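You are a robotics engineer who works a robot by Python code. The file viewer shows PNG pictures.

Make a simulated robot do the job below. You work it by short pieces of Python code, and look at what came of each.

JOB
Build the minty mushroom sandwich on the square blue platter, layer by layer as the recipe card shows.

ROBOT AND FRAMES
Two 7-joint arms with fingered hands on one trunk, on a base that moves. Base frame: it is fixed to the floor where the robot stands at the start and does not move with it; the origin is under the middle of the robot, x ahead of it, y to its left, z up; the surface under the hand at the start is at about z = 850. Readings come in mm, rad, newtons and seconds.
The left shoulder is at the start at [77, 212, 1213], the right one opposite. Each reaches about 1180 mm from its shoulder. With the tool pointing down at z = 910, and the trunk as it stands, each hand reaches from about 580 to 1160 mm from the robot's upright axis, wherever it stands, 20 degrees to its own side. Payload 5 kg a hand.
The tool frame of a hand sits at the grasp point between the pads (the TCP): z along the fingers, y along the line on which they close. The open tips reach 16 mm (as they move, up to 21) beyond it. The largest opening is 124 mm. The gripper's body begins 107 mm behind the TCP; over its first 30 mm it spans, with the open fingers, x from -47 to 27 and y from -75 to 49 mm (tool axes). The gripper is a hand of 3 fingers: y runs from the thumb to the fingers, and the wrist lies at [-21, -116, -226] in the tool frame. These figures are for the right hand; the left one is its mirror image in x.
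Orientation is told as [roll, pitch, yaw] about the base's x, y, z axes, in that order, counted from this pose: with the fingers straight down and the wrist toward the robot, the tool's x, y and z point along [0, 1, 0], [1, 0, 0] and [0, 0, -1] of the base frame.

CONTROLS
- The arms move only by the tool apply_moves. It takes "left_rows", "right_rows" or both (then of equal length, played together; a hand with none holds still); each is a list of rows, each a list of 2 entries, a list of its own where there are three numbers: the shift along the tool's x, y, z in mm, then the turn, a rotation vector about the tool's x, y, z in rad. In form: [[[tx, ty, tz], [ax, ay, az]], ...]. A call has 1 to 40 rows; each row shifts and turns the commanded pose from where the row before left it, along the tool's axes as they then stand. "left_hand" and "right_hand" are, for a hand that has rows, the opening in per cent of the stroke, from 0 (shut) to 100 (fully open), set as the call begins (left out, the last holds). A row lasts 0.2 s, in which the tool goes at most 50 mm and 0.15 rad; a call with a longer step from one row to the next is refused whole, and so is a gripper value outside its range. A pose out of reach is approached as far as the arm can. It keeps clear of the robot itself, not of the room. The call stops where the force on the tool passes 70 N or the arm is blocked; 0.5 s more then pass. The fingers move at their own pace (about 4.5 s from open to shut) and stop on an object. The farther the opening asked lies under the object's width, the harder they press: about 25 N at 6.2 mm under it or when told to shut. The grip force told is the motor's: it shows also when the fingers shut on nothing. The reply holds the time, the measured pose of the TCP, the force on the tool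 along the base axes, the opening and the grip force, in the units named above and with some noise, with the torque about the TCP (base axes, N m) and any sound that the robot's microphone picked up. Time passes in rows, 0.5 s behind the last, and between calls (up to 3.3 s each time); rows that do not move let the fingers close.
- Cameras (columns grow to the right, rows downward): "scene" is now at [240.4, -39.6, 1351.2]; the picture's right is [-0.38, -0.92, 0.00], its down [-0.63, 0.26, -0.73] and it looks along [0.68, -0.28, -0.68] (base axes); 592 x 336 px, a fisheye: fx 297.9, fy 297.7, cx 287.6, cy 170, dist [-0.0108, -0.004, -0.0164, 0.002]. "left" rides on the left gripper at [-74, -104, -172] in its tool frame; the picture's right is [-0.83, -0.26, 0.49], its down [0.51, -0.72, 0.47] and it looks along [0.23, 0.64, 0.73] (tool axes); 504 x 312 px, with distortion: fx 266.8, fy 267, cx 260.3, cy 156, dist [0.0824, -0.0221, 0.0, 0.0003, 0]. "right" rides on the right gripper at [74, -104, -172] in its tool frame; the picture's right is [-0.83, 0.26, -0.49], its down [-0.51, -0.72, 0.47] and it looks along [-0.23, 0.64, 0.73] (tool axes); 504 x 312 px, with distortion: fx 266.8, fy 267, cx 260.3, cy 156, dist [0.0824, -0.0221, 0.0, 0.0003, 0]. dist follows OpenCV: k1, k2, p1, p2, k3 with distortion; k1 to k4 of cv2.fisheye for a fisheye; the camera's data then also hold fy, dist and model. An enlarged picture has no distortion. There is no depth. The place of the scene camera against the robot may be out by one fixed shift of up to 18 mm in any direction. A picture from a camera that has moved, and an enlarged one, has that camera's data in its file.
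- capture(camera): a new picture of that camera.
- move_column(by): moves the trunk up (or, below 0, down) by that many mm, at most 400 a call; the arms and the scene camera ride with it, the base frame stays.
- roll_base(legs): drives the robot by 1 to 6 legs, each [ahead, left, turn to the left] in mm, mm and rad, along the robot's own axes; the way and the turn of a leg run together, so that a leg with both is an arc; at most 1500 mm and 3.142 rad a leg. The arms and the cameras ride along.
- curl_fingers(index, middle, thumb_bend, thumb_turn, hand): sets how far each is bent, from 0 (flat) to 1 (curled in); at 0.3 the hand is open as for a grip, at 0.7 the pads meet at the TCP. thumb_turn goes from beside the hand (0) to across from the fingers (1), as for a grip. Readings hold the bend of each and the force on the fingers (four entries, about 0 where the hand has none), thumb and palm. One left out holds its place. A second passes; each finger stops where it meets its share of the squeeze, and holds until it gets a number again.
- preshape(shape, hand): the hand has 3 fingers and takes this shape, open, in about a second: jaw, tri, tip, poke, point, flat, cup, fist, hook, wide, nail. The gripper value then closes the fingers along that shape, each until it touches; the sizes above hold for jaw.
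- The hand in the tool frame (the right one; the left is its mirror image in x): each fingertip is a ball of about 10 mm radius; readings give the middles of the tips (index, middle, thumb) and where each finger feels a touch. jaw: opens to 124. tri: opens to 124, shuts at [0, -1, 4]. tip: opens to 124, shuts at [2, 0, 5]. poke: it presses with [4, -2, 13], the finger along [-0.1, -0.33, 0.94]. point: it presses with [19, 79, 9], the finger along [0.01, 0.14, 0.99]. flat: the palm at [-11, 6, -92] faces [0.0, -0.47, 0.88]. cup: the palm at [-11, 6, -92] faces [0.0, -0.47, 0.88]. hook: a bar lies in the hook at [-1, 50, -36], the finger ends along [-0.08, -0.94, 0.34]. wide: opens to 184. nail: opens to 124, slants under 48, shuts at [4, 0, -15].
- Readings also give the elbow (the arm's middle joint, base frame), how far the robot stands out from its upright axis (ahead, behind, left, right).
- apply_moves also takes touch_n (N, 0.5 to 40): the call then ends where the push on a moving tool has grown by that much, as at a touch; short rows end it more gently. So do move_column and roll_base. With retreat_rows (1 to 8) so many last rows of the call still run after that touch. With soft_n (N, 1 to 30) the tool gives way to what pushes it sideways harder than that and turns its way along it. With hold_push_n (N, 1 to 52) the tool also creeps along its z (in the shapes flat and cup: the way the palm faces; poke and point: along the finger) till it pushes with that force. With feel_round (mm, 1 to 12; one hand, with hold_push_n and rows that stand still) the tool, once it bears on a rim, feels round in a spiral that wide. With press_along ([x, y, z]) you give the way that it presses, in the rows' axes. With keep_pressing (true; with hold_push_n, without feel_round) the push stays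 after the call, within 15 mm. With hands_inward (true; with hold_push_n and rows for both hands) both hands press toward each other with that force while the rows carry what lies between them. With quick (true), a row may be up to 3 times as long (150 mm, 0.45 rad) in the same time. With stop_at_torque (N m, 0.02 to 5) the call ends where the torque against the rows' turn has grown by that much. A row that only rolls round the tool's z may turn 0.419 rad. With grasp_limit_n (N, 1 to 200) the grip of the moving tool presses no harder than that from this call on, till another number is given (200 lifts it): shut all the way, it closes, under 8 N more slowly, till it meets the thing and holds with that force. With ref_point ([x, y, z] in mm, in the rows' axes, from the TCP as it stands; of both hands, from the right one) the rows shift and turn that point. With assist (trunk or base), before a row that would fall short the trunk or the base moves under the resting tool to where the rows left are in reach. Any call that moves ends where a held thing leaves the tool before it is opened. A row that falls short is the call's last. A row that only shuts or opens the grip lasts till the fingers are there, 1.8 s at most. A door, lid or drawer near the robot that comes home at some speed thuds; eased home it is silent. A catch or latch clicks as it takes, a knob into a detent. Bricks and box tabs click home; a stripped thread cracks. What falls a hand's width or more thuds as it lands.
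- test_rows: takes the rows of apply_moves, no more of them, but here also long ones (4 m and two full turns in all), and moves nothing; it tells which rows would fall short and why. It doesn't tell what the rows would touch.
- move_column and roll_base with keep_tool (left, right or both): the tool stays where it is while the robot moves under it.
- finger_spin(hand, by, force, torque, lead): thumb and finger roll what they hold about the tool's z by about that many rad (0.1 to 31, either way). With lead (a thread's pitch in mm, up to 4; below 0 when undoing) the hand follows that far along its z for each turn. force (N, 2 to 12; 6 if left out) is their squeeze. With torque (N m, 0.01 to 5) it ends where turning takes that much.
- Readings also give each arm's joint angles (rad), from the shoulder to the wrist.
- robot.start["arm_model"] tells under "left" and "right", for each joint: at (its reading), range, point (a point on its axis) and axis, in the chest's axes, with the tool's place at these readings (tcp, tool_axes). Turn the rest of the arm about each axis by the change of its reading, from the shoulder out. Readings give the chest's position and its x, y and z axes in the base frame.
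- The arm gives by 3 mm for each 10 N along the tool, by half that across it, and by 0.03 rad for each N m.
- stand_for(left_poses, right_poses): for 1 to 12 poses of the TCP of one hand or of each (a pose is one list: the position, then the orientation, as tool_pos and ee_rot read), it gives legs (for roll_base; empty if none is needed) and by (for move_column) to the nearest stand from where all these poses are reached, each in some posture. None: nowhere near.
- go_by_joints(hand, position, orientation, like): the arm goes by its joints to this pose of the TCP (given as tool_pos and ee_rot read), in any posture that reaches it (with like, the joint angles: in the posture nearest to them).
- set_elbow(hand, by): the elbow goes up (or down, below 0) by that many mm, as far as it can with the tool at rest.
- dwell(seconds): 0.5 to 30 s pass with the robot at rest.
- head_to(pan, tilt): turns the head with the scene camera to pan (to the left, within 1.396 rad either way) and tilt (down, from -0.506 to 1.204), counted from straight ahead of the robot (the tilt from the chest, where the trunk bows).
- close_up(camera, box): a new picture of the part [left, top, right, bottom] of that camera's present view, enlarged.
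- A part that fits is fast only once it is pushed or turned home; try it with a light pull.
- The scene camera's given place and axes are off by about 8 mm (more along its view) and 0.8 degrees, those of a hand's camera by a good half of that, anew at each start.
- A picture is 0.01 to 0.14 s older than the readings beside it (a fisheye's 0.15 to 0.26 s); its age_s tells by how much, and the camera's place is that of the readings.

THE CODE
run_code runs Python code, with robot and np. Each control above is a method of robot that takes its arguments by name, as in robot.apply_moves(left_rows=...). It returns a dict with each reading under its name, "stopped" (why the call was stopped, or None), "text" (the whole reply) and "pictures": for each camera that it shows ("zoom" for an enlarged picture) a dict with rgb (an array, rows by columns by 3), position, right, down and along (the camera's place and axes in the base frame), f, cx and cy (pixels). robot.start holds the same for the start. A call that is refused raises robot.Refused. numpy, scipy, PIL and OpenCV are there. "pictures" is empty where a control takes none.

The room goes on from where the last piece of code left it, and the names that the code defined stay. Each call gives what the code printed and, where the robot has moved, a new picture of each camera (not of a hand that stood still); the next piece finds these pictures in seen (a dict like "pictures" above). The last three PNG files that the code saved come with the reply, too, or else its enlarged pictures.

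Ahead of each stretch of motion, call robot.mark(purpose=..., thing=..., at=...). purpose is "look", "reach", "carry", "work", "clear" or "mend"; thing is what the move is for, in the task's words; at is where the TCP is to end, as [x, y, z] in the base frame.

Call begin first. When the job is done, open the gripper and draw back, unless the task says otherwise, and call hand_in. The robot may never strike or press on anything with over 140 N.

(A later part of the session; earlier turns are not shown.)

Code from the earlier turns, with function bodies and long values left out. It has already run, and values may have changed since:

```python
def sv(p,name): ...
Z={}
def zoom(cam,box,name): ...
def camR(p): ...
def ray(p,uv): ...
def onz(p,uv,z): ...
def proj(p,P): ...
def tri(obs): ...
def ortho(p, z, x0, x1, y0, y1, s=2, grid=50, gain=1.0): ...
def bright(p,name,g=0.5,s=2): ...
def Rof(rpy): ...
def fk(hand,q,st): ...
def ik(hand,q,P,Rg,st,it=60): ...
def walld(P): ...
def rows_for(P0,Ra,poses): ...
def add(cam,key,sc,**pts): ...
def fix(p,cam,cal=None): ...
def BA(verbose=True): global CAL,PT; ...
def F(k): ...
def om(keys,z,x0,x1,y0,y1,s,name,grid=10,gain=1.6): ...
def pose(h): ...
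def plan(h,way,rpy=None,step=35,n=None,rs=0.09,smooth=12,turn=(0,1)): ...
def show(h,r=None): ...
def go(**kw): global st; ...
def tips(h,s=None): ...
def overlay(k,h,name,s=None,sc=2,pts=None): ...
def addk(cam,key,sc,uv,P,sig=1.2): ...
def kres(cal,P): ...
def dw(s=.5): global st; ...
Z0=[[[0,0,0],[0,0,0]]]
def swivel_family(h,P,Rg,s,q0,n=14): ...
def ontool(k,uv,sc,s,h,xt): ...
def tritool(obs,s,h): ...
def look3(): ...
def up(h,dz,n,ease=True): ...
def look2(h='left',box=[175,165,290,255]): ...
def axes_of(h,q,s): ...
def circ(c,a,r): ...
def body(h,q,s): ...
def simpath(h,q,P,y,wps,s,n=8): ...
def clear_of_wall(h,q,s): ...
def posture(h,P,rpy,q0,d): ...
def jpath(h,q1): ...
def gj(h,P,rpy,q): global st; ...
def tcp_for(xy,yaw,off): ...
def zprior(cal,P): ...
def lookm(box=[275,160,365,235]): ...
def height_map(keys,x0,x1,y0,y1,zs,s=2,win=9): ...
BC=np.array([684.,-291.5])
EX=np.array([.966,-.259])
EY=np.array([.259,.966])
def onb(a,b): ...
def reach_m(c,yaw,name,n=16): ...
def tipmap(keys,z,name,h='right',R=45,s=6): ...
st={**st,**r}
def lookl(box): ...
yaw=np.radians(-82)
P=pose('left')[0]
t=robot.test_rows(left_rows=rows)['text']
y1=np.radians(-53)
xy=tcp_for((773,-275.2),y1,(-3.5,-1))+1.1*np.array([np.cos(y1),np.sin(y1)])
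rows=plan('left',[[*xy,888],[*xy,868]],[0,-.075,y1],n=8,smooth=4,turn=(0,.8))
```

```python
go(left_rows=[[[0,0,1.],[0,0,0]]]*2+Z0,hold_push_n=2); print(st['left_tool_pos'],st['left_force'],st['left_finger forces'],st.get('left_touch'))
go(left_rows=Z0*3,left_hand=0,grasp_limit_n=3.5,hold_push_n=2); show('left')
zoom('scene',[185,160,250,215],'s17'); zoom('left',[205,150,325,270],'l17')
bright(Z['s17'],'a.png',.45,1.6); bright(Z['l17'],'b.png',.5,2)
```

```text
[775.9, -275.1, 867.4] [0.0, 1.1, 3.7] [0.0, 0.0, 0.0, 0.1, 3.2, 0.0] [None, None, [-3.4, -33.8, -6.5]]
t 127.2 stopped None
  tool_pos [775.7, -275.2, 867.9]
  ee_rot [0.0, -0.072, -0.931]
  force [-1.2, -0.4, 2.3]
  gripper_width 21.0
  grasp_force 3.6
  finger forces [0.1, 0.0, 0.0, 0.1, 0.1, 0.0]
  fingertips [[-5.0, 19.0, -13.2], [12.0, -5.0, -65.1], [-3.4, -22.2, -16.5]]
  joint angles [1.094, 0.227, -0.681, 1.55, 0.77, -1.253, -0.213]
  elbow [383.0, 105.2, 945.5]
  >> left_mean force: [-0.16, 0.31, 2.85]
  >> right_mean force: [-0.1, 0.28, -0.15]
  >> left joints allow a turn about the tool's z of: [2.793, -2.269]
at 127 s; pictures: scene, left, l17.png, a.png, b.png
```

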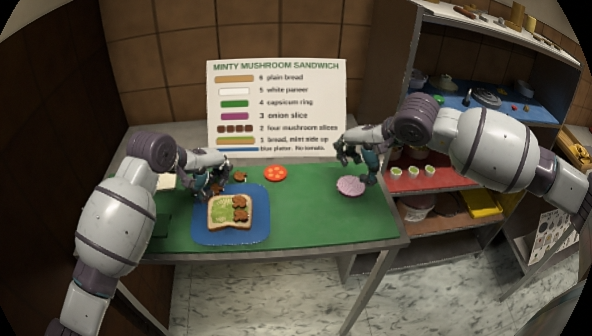

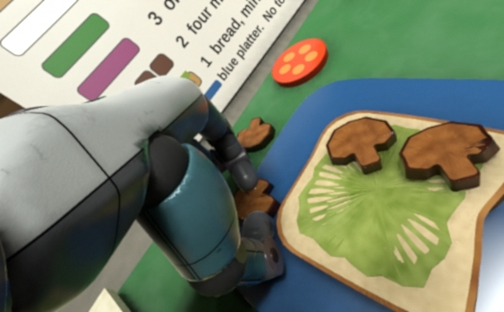

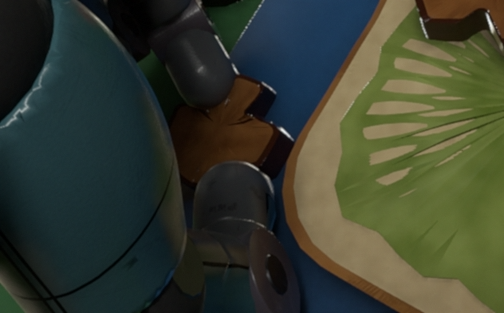

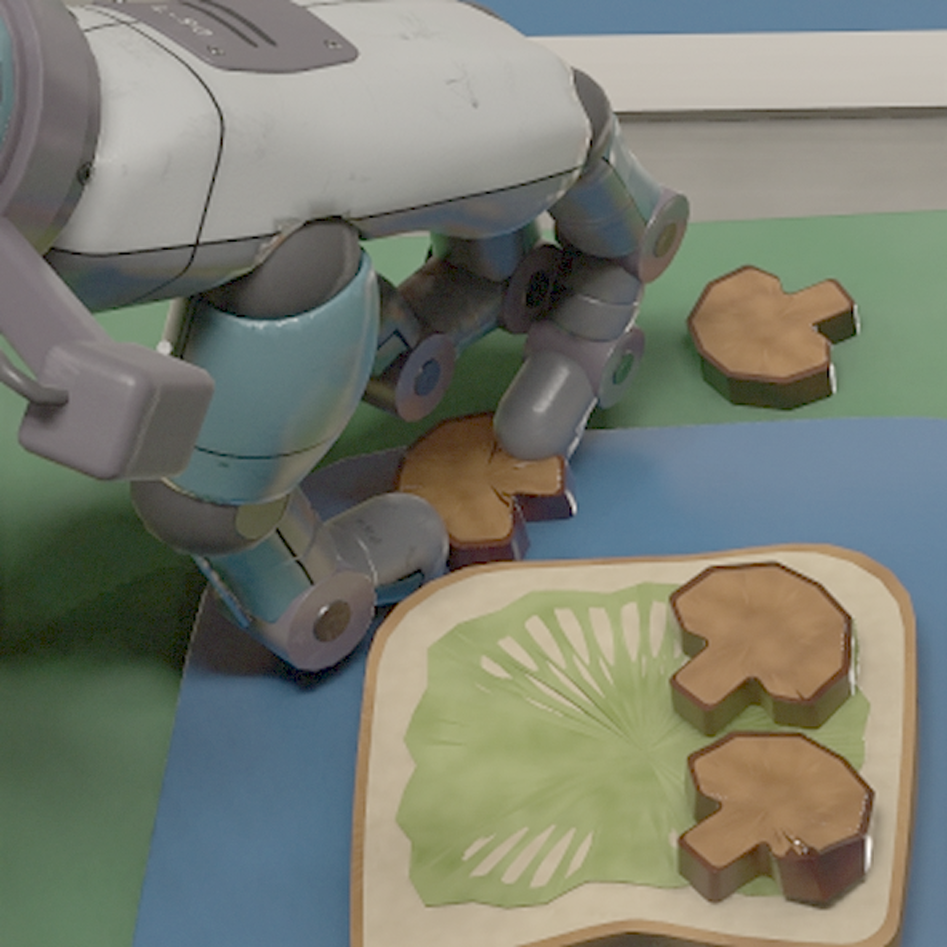

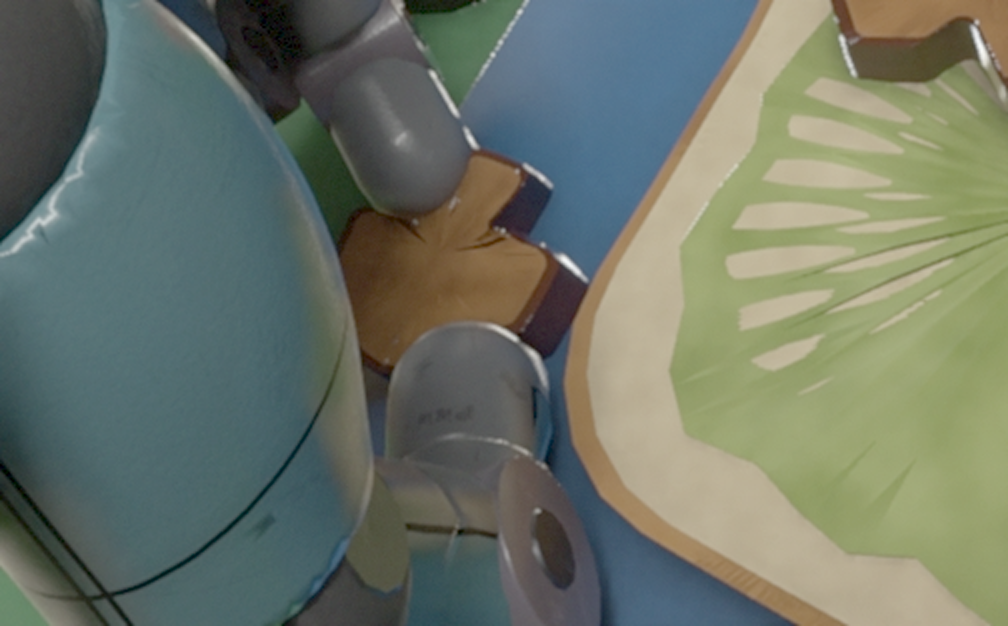

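```python
robot.mark(purpose='carry',thing='mushroom slice 3 of 4',at=[*map(float,onb(21,22)),889])
go(left_rows=up('left',31,7),grasp_limit_n=2.5); show('left')
zoom('scene',[185,155,250,215],'s17'); zoom('left',[205,150,325,270],'l17')
bright(Z['s17'],'a.png',.45,1.6); bright(Z['l17'],'b.png',.5,2)
```

```text
t 128.8 stopped None
  tool_pos [774.9, -273.3, 897.8]
  ee_rot [0.0, -0.072, -0.931]
  force [0.0, -0.2, -0.2]
  gripper_width 20.1
  grasp_force 2.8
  finger forces [0.0, 0.0, 0.0, 0.0, 0.0, 0.0]
  fingertips [[-5.0, 17.8, -15.3], [11.4, -3.0, -63.1], [-3.4, -22.2, -16.5]]
  joint angles [1.122, 0.227, -0.67, 1.578, 0.78, -1.299, -0.188]
  elbow [392.0, 104.0, 954.5]
  >> left joints allow a turn about the tool's z of: [2.793, -2.094]
at 129 s; pictures: scene, left, l17.png, a.png, b.png
```

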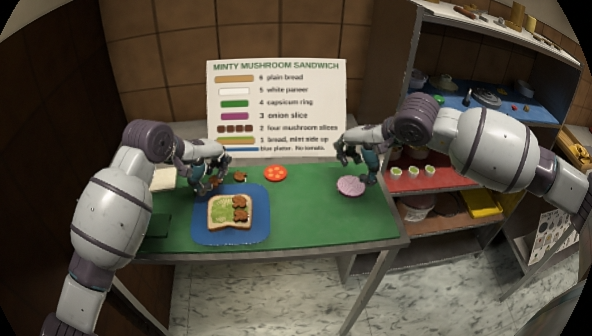

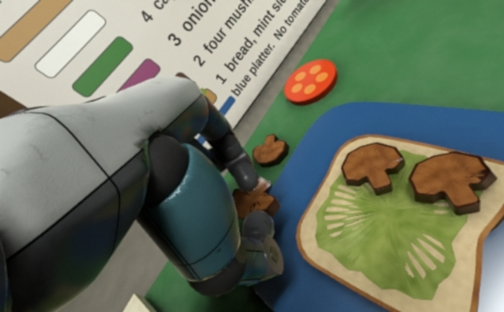

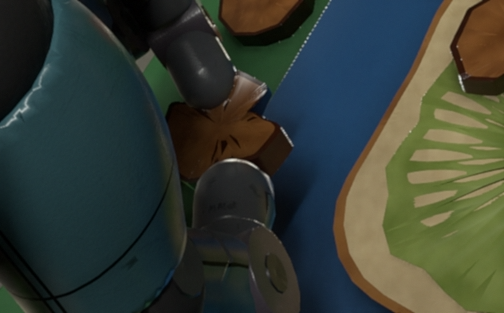

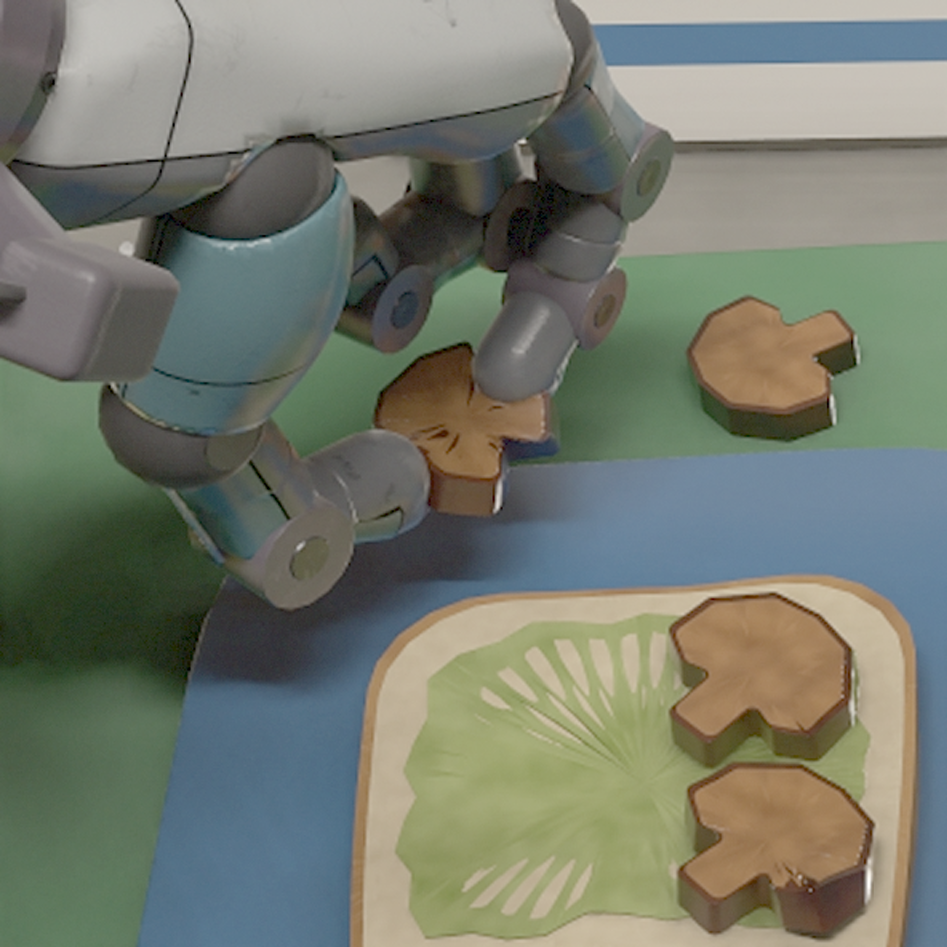

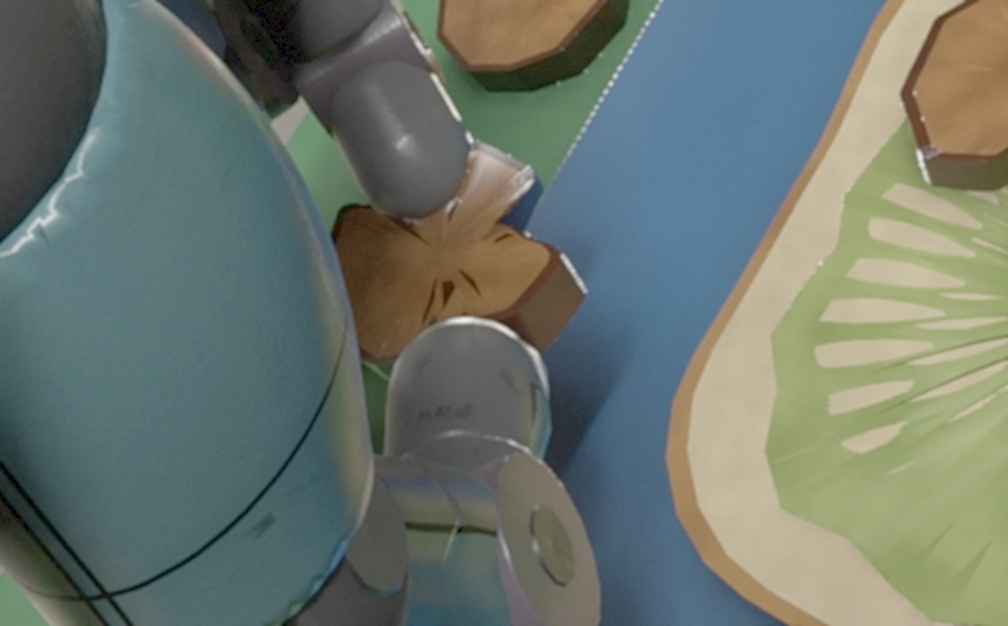

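```python
yaw=np.radians(-50); xy=tcp_for(onb(21,23),yaw,(-4,-2.5)); P=pose('left')[0]
rows=plan('left',[[P[0]-15,P[1],903],[xy[0]+5,xy[1],901],[*xy,887]],[0,-.06,yaw],n=9,smooth=6)
go(left_rows=rows); print(xy); show('left'); print(walld(st['left_elbow'])); lookl([175,165,275,250]); tipmap(['s14','l14'],894,'c','left',R=60,s=5)
```

```text
[ 714.914 -274.065]
t 131.0 stopped None
  tool_pos [715.7, -275.5, 886.9]
  ee_rot [-0.008, -0.061, -0.873]
  force [1.3, -0.6, 0.1]
  gripper_width 19.8
  grasp_force 2.6
  finger forces [0.1, 0.0, 0.0, 0.0, 0.0, 0.0]
  fingertips [[-5.0, 17.8, -15.3], [11.4, -3.0, -63.1], [-3.4, -22.2, -16.5]]
  joint angles [1.028, 0.262, -0.686, 1.754, 0.691, -1.346, -0.047]
  elbow [355.2, 118.5, 930.3]
  >> left joints allow a turn about the tool's z of: [3.142, -2.094]
131.81241406783795
at 131 s; pictures: scene, left, a.png, b.png, c.png
```

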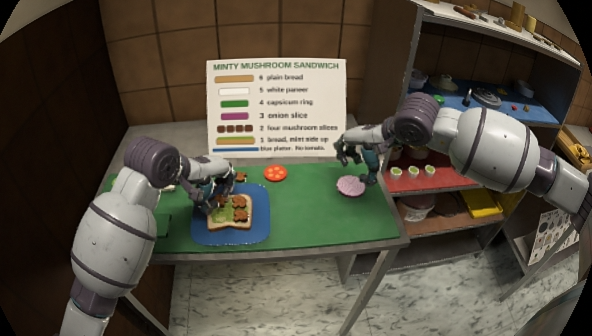

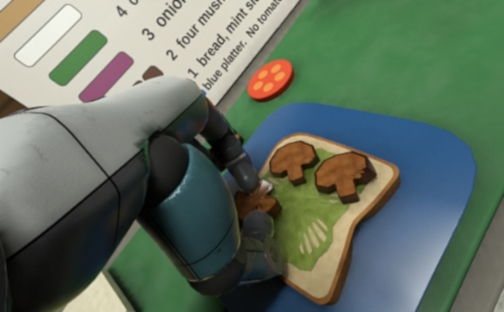

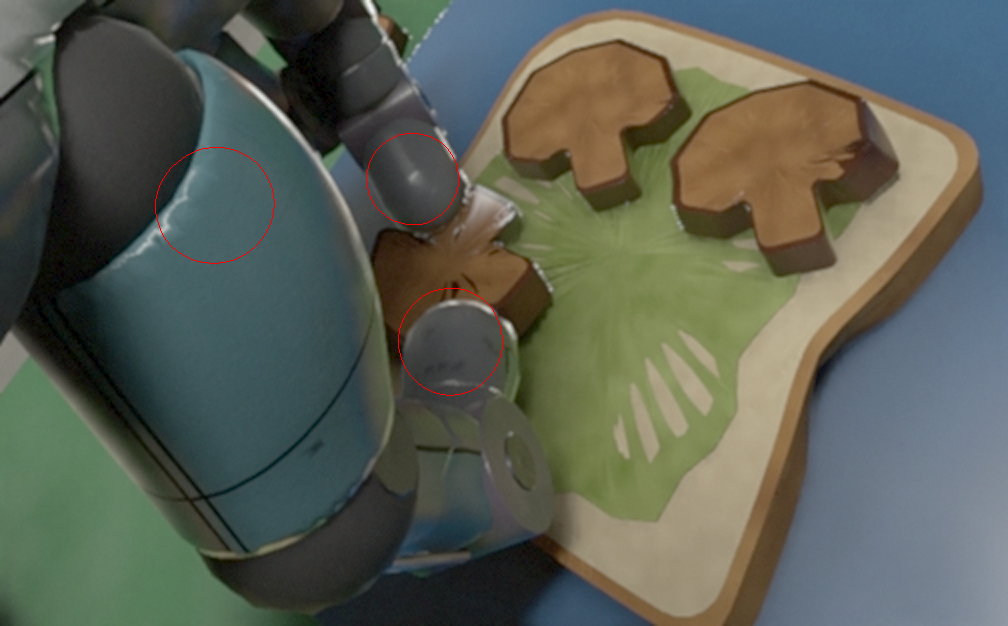

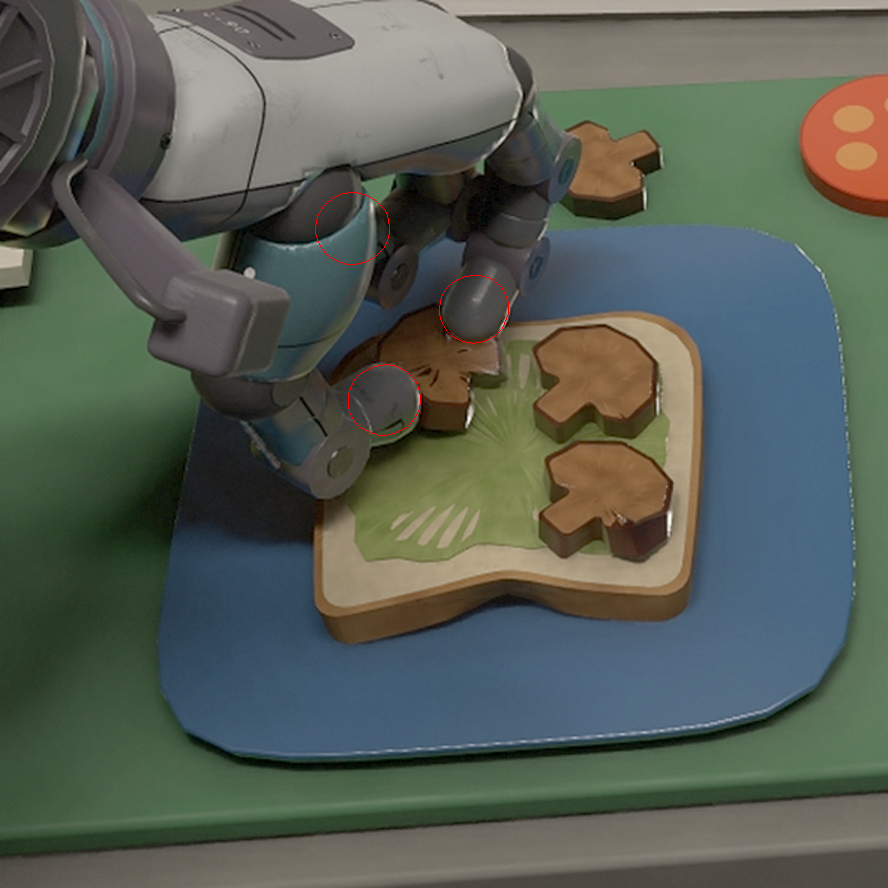

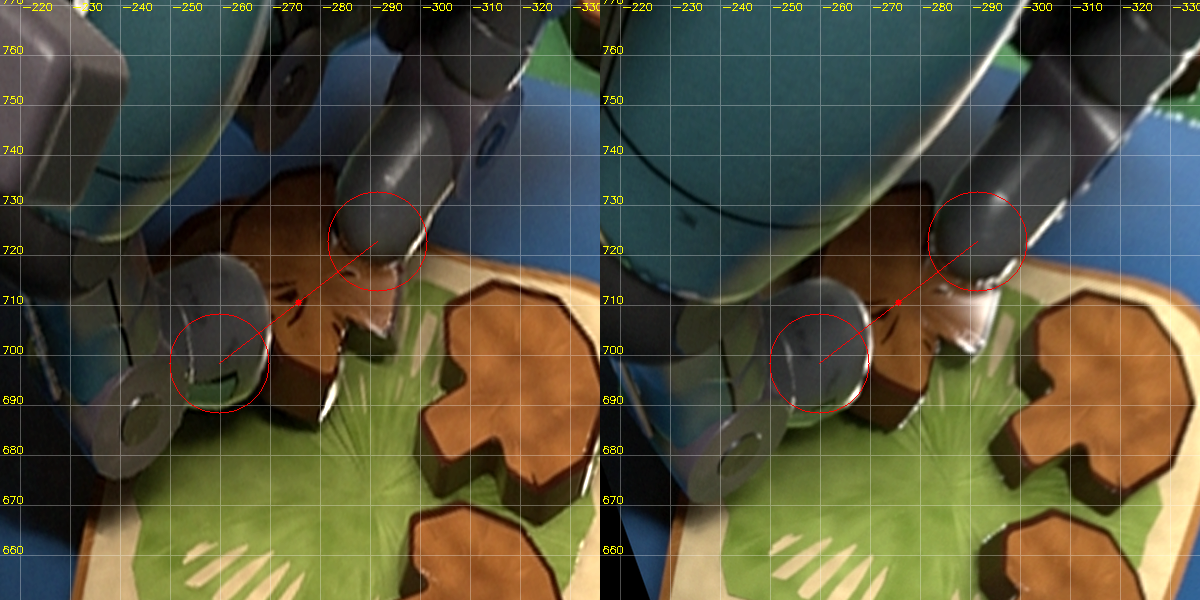

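```python
go(left_rows=plan('left',[[713.5,-274.5,885.5]],None,n=1))
robot.mark(purpose='clear',thing='mushroom slice 3 of 4',at=[714,-275,915])
go(left_rows=Z0,left_hand=37); show('left'); lookl([175,165,275,250])
y2=np.radians(-120); xy2=tcp_for((807.3,-348),y2,(-3.8,-2))
q0=simpath('left',st['left_joint angles'],st['left_tool_pos'],-.87,[((*xy2,905),y2),((*xy2,858),y2)],st)
P=pose('left')[0]
rows=plan('left',[[P[0],P[1],916],[*xy2,902],[*xy2,860]],[0,-.025,y2],n=17,smooth=9,turn=(.1,.9))
print(robot.test_rows(left_rows=rows)['text'], max(np.linalg.norm(r[1]) for r in rows))
```

```text
t 132.6 stopped None
  tool_pos [713.6, -273.8, 886.5]
  ee_rot [-0.008, -0.061, -0.873]
  force [0.3, 0.0, -0.2]
  gripper_width 46.7
  grasp_force 0.0
  finger forces [0.1, 0.1, 0.0, 0.0, 0.0, 0.1]
  fingertips [[-3.1, 33.3, -14.0], [12.0, -2.9, -57.1], [-3.2, -34.1, -15.5]]
  joint angles [1.023, 0.264, -0.686, 1.759, 0.689, -1.346, -0.045]
  elbow [356.6, 120.4, 925.7]
  >> left_mean force: [0.03, -0.01, 0.08]
  >> right_mean force: [-0.16, 0.03, -0.35]
  >> left joints allow a turn about the tool's z of: [3.142, -2.094]
(np.float64(809.5908965343808), np.float64(-351.6320508075689), 905) 0.0 [ 1.54 -0.07 -0.83  0.72  1.36 -1.63 -1.47] [ 501.  -43. 1111.] {'wrist': 290, 'elbow': 156, 'fore': 225}
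(np.float64(809.5908965343808), np.float64(-351.6320508075689), 858) 0.0 [ 1.51 -0.09 -0.84  0.64  1.34 -1.58 -1.54] [ 495.  -54. 1100.] {'wrist': 290, 'elbow': 167, 'fore': 230}
every row is in reach
left fingertips at the last pose, as now bent (base frame): [[792.0, -379.0, 874.0], [823.0, -353.0, 917.0], [825.0, -320.0, 875.0]] 0.13448553155830034
at 133 s; pictures: scene, left, s14.png, a.png, b.png
```

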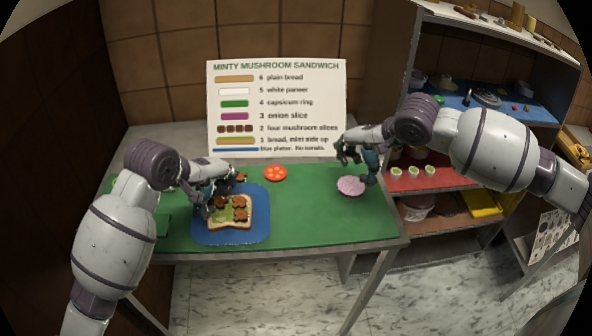

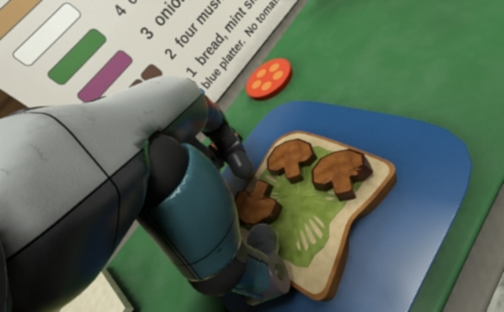

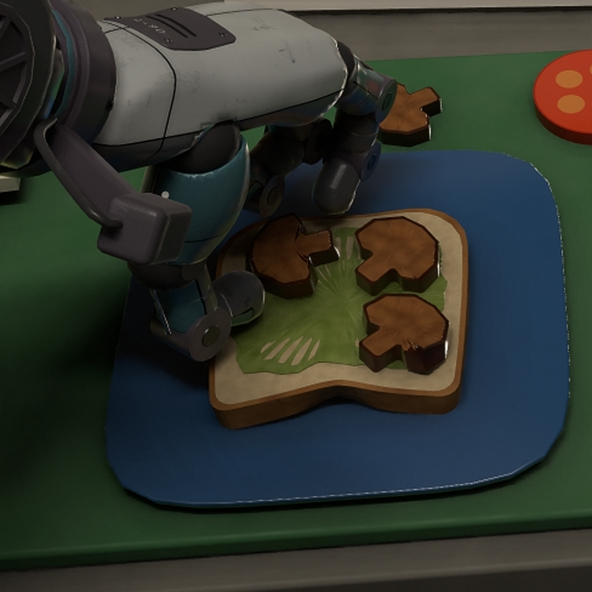

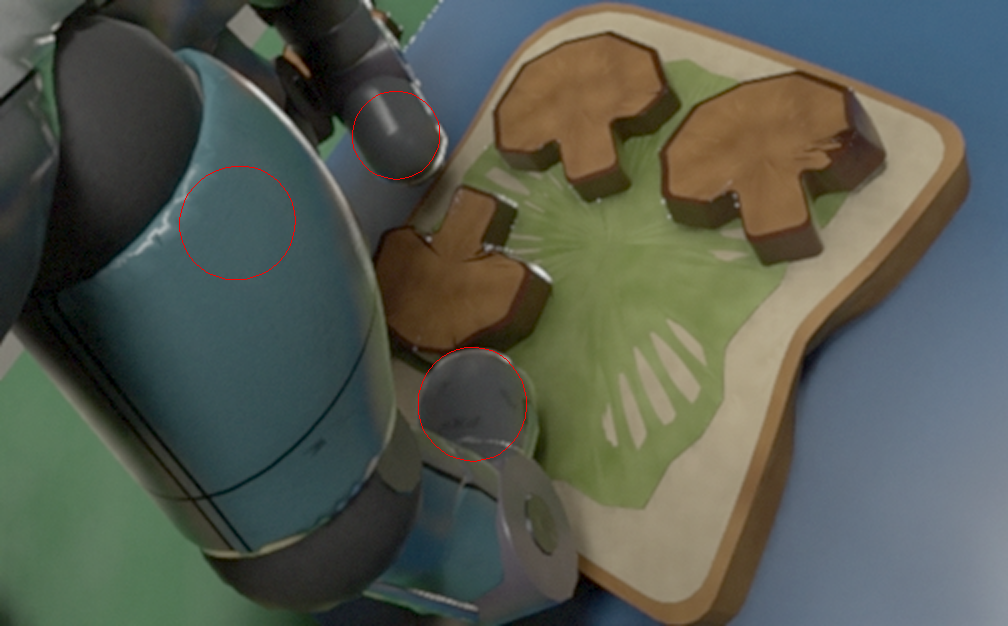

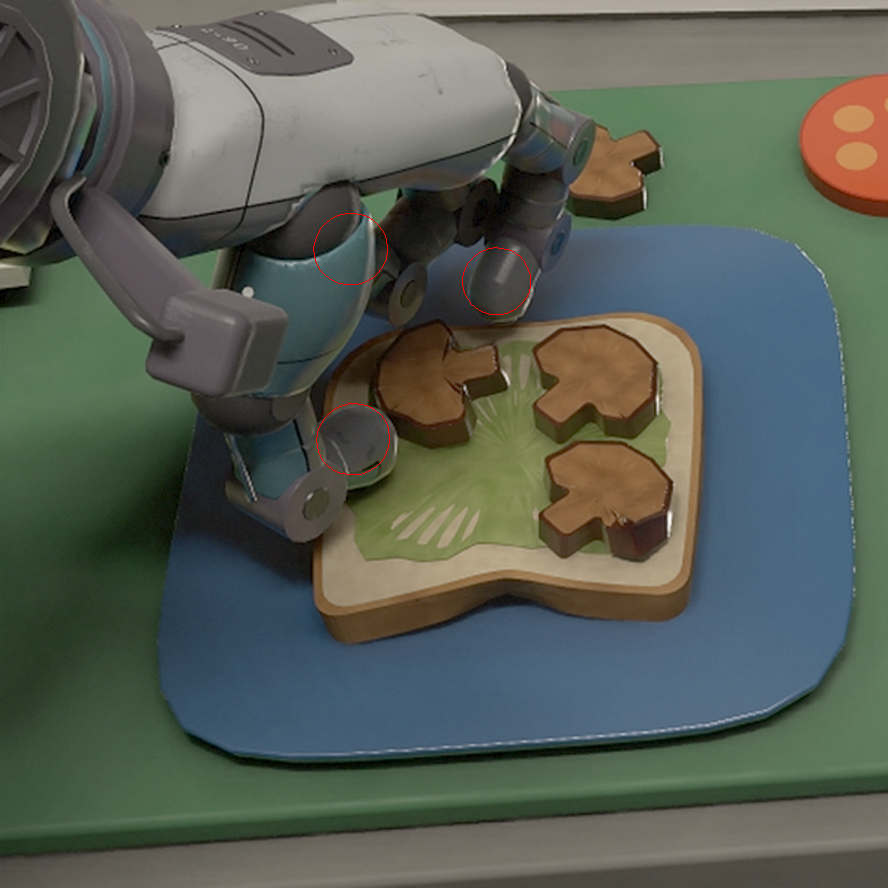

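```python
TL,e=tri([(F('s_card'),(35,152)),(F('s1_card'),(43,118))]); cn=np.array([.941,-.338]); print(TL,e,TL[:2]@cn-973.6)
assert TL[:2]@cn-973.6>30
robot.mark(purpose='reach',thing='mushroom slice 4 of 4',at=[*map(float,xy2),857])
go(left_rows=rows); print(xy2); show('left'); print(walld(st['left_elbow']))
zoom('scene',[210,145,275,200],'s17'); zoom('left',[205,150,325,270],'l17')
bright(Z['s17'],'a.png',.45,1.6); bright(Z['l17'],'b.png',.5,2); tipmap(['s17','l17'],869.3,'c','left')
```

```text
[1085.  -334.9 1108.2] [0.2, 0.2] 160.58119999999997
[ 809.591 -351.632]
t 136.4 stopped None
  tool_pos [810.6, -351.2, 858.9]
  ee_rot [0.003, -0.021, -2.089]
  force [0.1, 0.9, -0.5]
  gripper_width 47.2
  grasp_force 0.0
  finger forces [0.1, 0.0, 0.1, 0.1, 0.0, 0.0]
  fingertips [[-3.1, 33.3, -14.0], [12.0, -2.9, -57.1], [-3.7, -33.1, -15.9]]
  joint angles [1.553, -0.058, -1.007, 0.634, 1.534, -1.515, -1.541]
  elbow [501.5, -41.4, 1116.7]
  >> left joints allow a turn about the tool's z of: [0.175, -3.491]
245.1747707086276
at 136 s; pictures: scene, left, a.png, b.png, c.png
```

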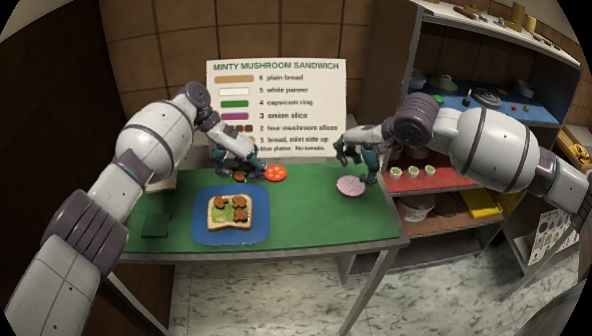

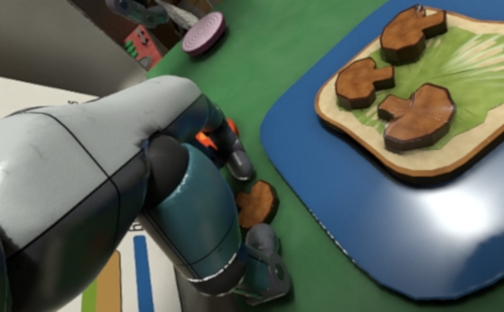

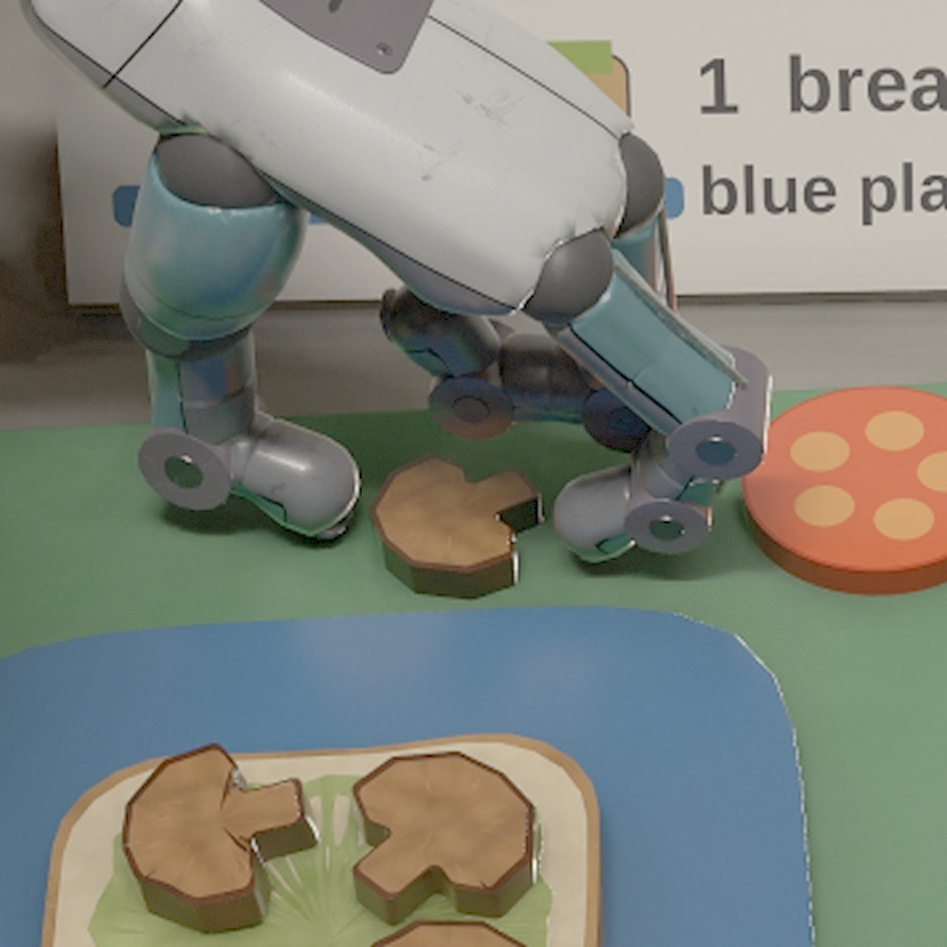

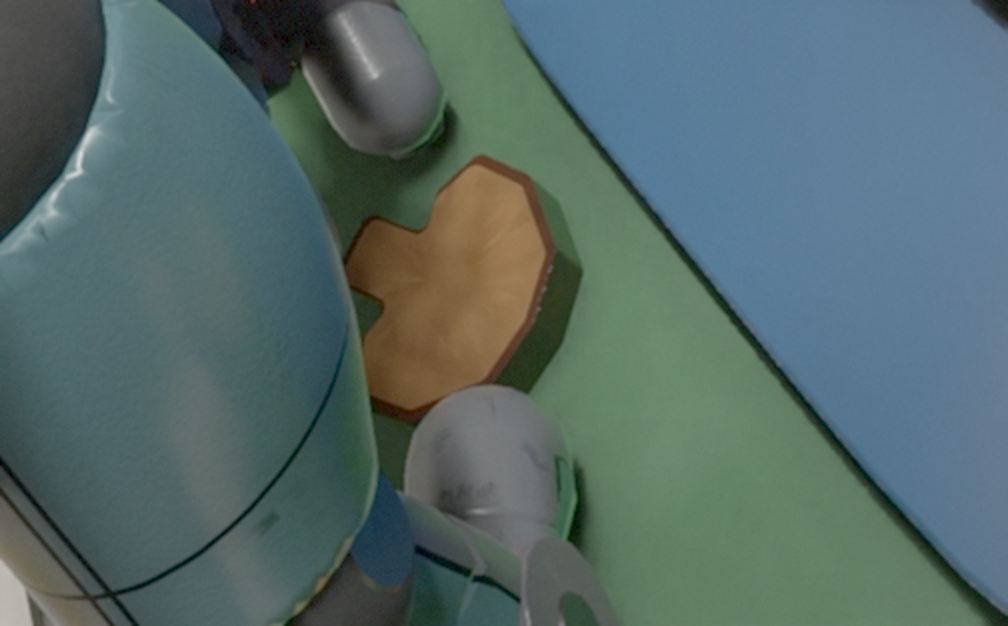

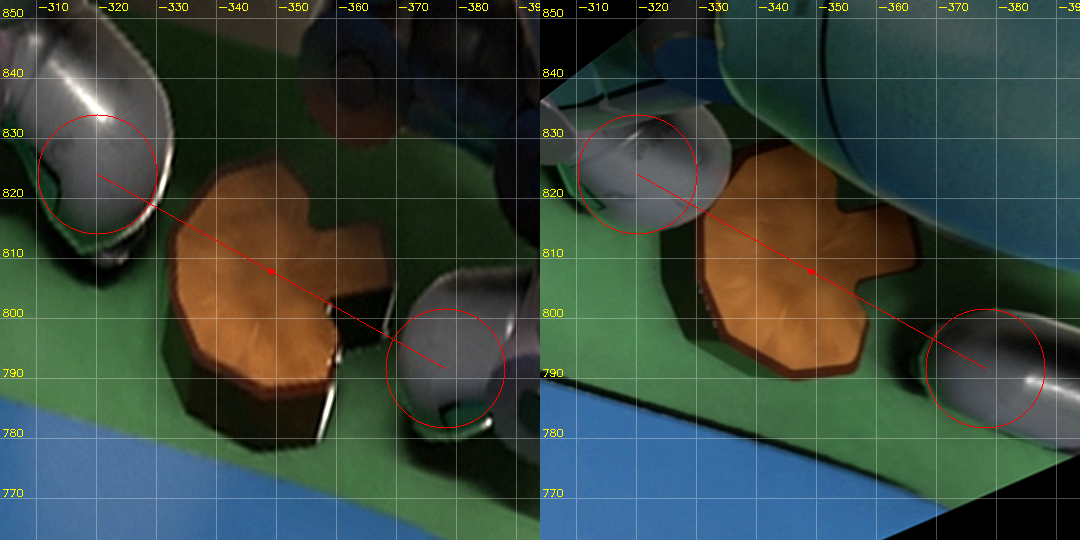

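```python
go(left_rows=[[[-.4,0,.8],[0,0,0]]]*2+Z0,hold_push_n=2); print(st['left_tool_pos'],st['left_force'],st['left_finger forces'])
go(left_rows=Z0*3,left_hand=0,grasp_limit_n=3.5,hold_push_n=2); show('left')
if st['left_gripper_width']<24:
    robot.mark(purpose='carry',thing='mushroom slice 4 of 4',at=[*map(float,onb(-23,23)),886])
    go(left_rows=up('left',28,7),grasp_limit_n=2.5); show('left')
zoom('scene',[210,145,275,200],'s17'); zoom('left',[205,150,325,270],'l17')
bright(Z['s17'],'a.png',.45,1.6); bright(Z['l17'],'b.png',.5,2)
zoom('scene',[190,180,270,245],'s15'); om(['s15'],891,610,770,-370,-210,5,'c'); bright(Z['s17'],'a.png',.45,1.6); bright(Z['l17'],'b.png',.5,2)
```

```text
[810.1, -352.7, 857.5] [0.5, -0.4, 3.5] [3.2, 0.0, 0.0, 0.1, 0.5, 0.0]
t 139.7 stopped None
  tool_pos [809.3, -350.9, 857.0]
  ee_rot [0.003, -0.021, -2.089]
  force [-0.3, 0.3, 3.3]
  gripper_width 21.5
  grasp_force 3.3
  finger forces [0.1, 0.0, 0.1, 0.0, 0.1, 0.0]
  fingertips [[-5.2, 19.2, -13.7], [11.5, -3.9, -64.7], [-3.1, -23.7, -15.7]]
  joint angles [1.552, -0.059, -1.004, 0.628, 1.532, -1.515, -1.545]
  elbow [502.2, -40.0, 1114.1]
  >> left_mean force: [0.71, -0.66, 2.32]
  >> right_mean force: [0.14, 0.23, 0.05]
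  >> left joints allow a turn about the tool's z of: [0.175, -3.491]
t 141.4 stopped None
  tool_pos [809.6, -351.3, 886.3]
  ee_rot [0.006, -0.019, -2.087]
  force [0.1, -0.6, 0.0]
  gripper_width 18.8
  grasp_force 2.6
  finger forces [0.0, 0.1, 0.0, 0.0, 0.0, 0.0]
  fingertips [[-5.2, 17.8, -14.5], [12.3, -4.0, -62.8], [-3.0, -22.6, -15.9]]
  joint angles [1.604, -0.019, -1.133, 0.684, 1.669, -1.487, -1.499]
  elbow [512.0, -22.4, 1136.8]
  >> left joints allow a turn about the tool's z of: [0.175, -3.84]
at 141 s; pictures: scene, left, c.png, a.png, b.png
```

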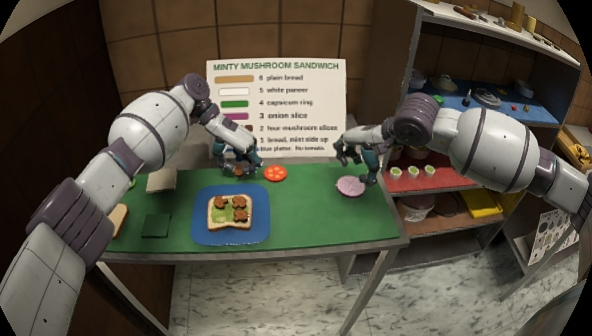

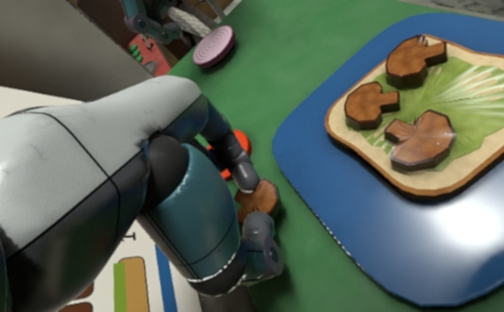

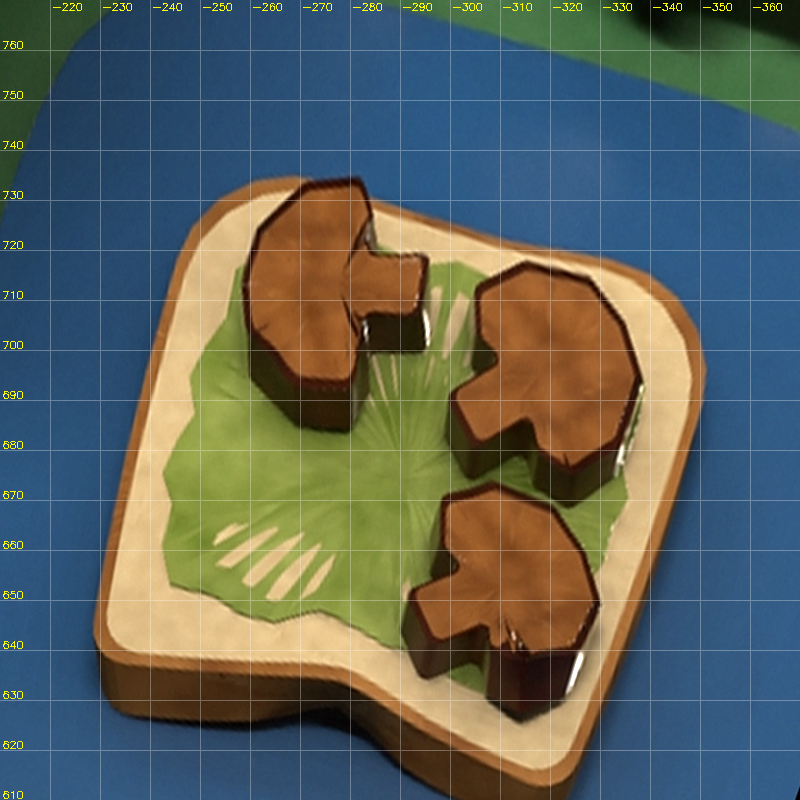

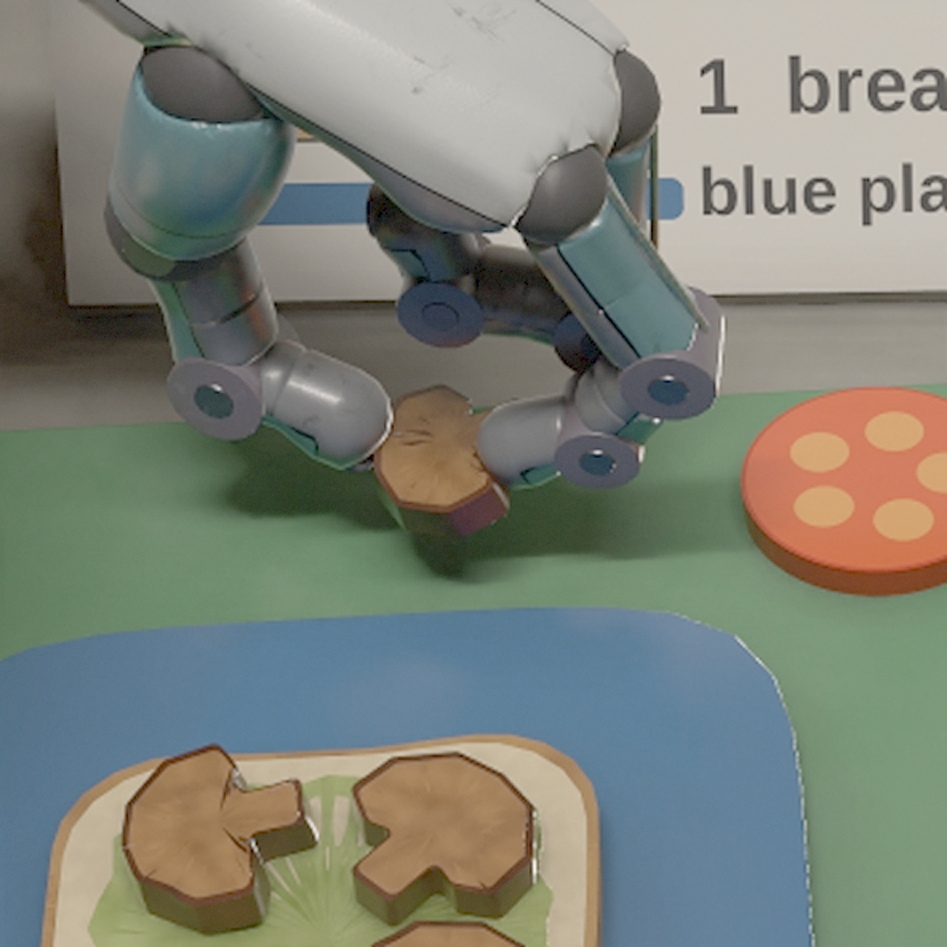

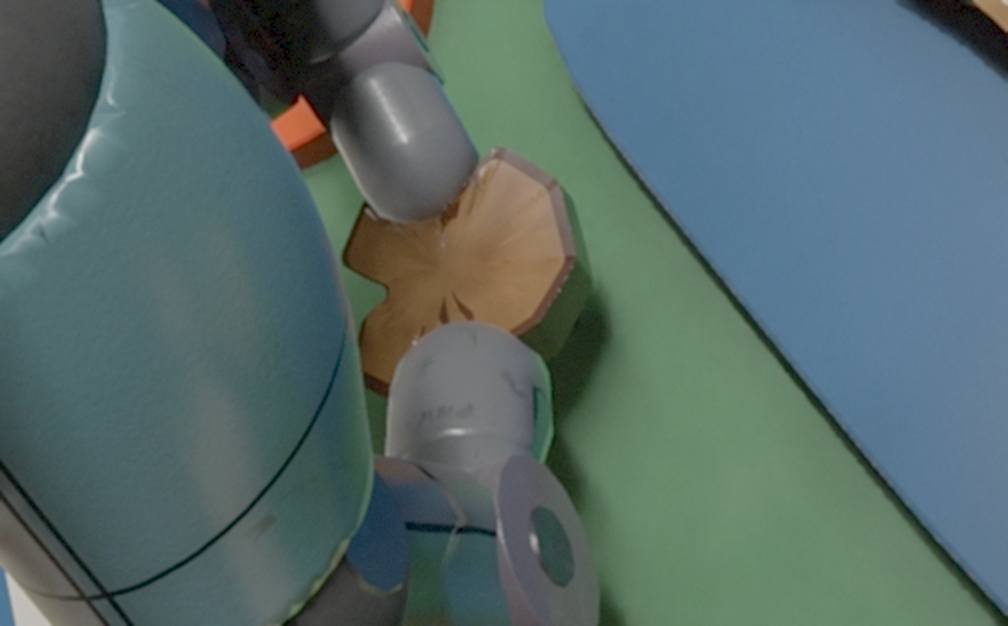

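```python
show('left');show('right')
print(st.keys())
```

```text
t 141.4 stopped None
  tool_pos [809.6, -351.3, 886.3]
  ee_rot [0.006, -0.019, -2.087]
  force [0.1, -0.6, 0.0]
  gripper_width 18.8
  grasp_force 2.6
  finger forces [0.0, 0.1, 0.0, 0.0, 0.0, 0.0]
  fingertips [[-5.2, 17.8, -14.5], [12.3, -4.0, -62.8], [-3.0, -22.6, -15.9]]
  joint angles [1.604, -0.019, -1.133, 0.684, 1.669, -1.487, -1.499]
  elbow [512.0, -22.4, 1136.8]
  >> left joints allow a turn about the tool's z of: [0.175, -3.84]
t 141.4 stopped None
  tool_pos [655.4, -609.4, 924.4]
  ee_rot [0.005, -0.001, 0.181]
  force [-0.7, -0.3, -0.2]
  gripper_width 49.4
  grasp_force 0.0
  finger forces [0.1, 0.0, 0.1, 0.1, 0.0, 0.1]
  fingertips [[3.2, 33.4, -13.3], [-12.3, -3.7, -57.4], [2.9, -35.4, -15.2]]
  joint angles [0.925, 1.314, -0.696, 1.986, -2.117, 0.937, -2.646]
  elbow [158.1, -861.5, 1178.2]
  >> left joints allow a turn about the tool's z of: [0.175, -3.84]
dict_keys(['stopped', 'text', 't', 'left_tool_pos', 'left_ee_rot', 'left_force', 'left_ft_torque', 'left_gripper_width', 'left_grasp_force', 'left_shape', 'left_bend', 'left_finger forces', 'left_fingertips', 'left_joint angles', 'left_elbow', 'right_tool_pos', 'right_ee_rot', 'right_force', 'right_ft_torque', 'right_gripper_width', 'right_grasp_force', 'right_shape', 'right_bend', 'right_finger forces', 'right_fingertips', 'right_joint angles', 'right_elbow', 'trunk travel left (down, up)', 'robot x, y, heading', 'stands out', 'chest position', 'chest axes', 'head pan, tilt', 'pictures', "left joints allow a turn about the tool's z of", 'left_mean force', 'left_touch', 'right_mean force', 'stopped in row 12 (left hand)', 'stopped in row 5 (left hand)', "right joints allow a turn about the tool's z of", 'right_touch', 'stopped in row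 2 (right hand)', 'stopped in row 4 (left hand)', 'stopped in row 3 (left hand)', 'stopped in row 8 (left hand)'])
at 141 s; pictures: none, as the robot has not moved
```

```python
zoom('scene',[175,165,275,250],'sP'); om(['sP'],888,620,760,-360,-220,5,'map')
print(BC,EX,EY,onb(-23,23))
for yaw in [-1.5,-1.65,-1.2]:
    T=tcp_for(onb(-23,23),yaw,(-4,-2.5))
    rows=plan('left',[[805,-348,903],[770,-322,911],[T[0],T[1],911]],[0,-0.02,yaw],n=14,turn=(0,0.8))
    print(T, robot.test_rows(left_rows=rows)['text'][:300])
    simpath('left',st['left_joint angles'],st['left_tool_pos'],-2.087,[([770,-322,911],-2.087+(yaw+2.087)*.5),([T[0],T[1],911],yaw),([T[0],T[1],888],yaw)],st)
```

```text
[ 684.  -291.5] [ 0.966 -0.259] [0.259 0.966] [ 667.739 -263.325]
[ 671.906 -265.536] every row is in reach
left fingertips at the last pose, as now bent (base frame): [[668.0, -283.0, 925.0], [684.0, -259.0, 973.0], [667.0, -242.0, 926.0]]
[770, -322, 911] 0.0 [ 1.53  0.22 -1.14  1.18  1.58 -1.32 -1.  ] [ 496.   90. 1102.] {'wrist': 263, 'elbow': 33, 'fore': 154}
[np.float64(671.9058229505855), np.float64(-265.53578865983934), 911] 0.0 [ 1.41  0.49 -1.15  1.69  1.39 -1.17 -0.48] [ 440.  215. 1073.] {'wrist': 236, 'elbow': -71, 'fore': 99}
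[np.float64(671.9058229505855), np.float64(-265.53578865983934), 888] 0.0 [ 1.39  0.49 -1.16  1.67  1.38 -1.15 -0.51] [ 435.  213. 1063.] {'wrist': 236, 'elbow': -68, 'fore': 100}
[ 671.529 -266.134] every row is in reach
left fingertips at the last pose, as now bent (base frame): [[665.0, -283.0, 925.0], [684.0, -261.0, 973.0], [670.0, -242.0, 926.0]]
[770, -322, 911] 0.0 [ 1.54  0.2  -1.13  1.14  1.61 -1.36 -1.09] [ 498.   81. 1105.] {'wrist': 264, 'elbow': 41, 'fore': 158}
[np.float64(671.5286578917988), np.float64(-266.1336461263617), 911] 0.0 [ 1.42  0.47 -1.14  1.64  1.48 -1.23 -0.66] [ 446.  203. 1073.] {'wrist': 236, 'elbow': -62, 'fore': 101}
[np.float64(671.5286578917988), np.float64(-266.1336461263617), 888] 0.0 [ 1.4   0.46 -1.15  1.62  1.47 -1.21 -0.69] [ 441.  202. 1064.] {'wrist': 236, 'elbow': -59, 'fore': 102}
[ 672.373 -264.206] every row is in reach
left fingertips at the last pose, as now bent (base frame): [[674.0, -282.0, 925.0], [682.0, -255.0, 973.0], [661.0, -243.0, 926.0]]
[770, -322, 911] 0.0 [ 1.51  0.25 -1.14  1.25  1.52 -1.24 -0.83] [ 490.  107. 1098.] {'wrist': 262, 'elbow': 18, 'fore': 147}
[np.float64(672.3730507300606), np.float64(-264.20566669701134), 911] 0.0 [ 1.4   0.53 -1.17  1.79  1.17 -1.11 -0.09] [ 430.  230. 1072.] {'wrist': 246, 'elbow': -82, 'fore': 101}
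[np.float64(672.3730507300606), np.float64(-264.20566669701134), 888] 0.0 [ 1.38  0.53 -1.18  1.77  1.15 -1.08 -0.11] [ 425.  229. 1062.] {'wrist': 246, 'elbow': -80, 'fore': 102}
at 141 s; pictures: scene, sP.png, map.png
```

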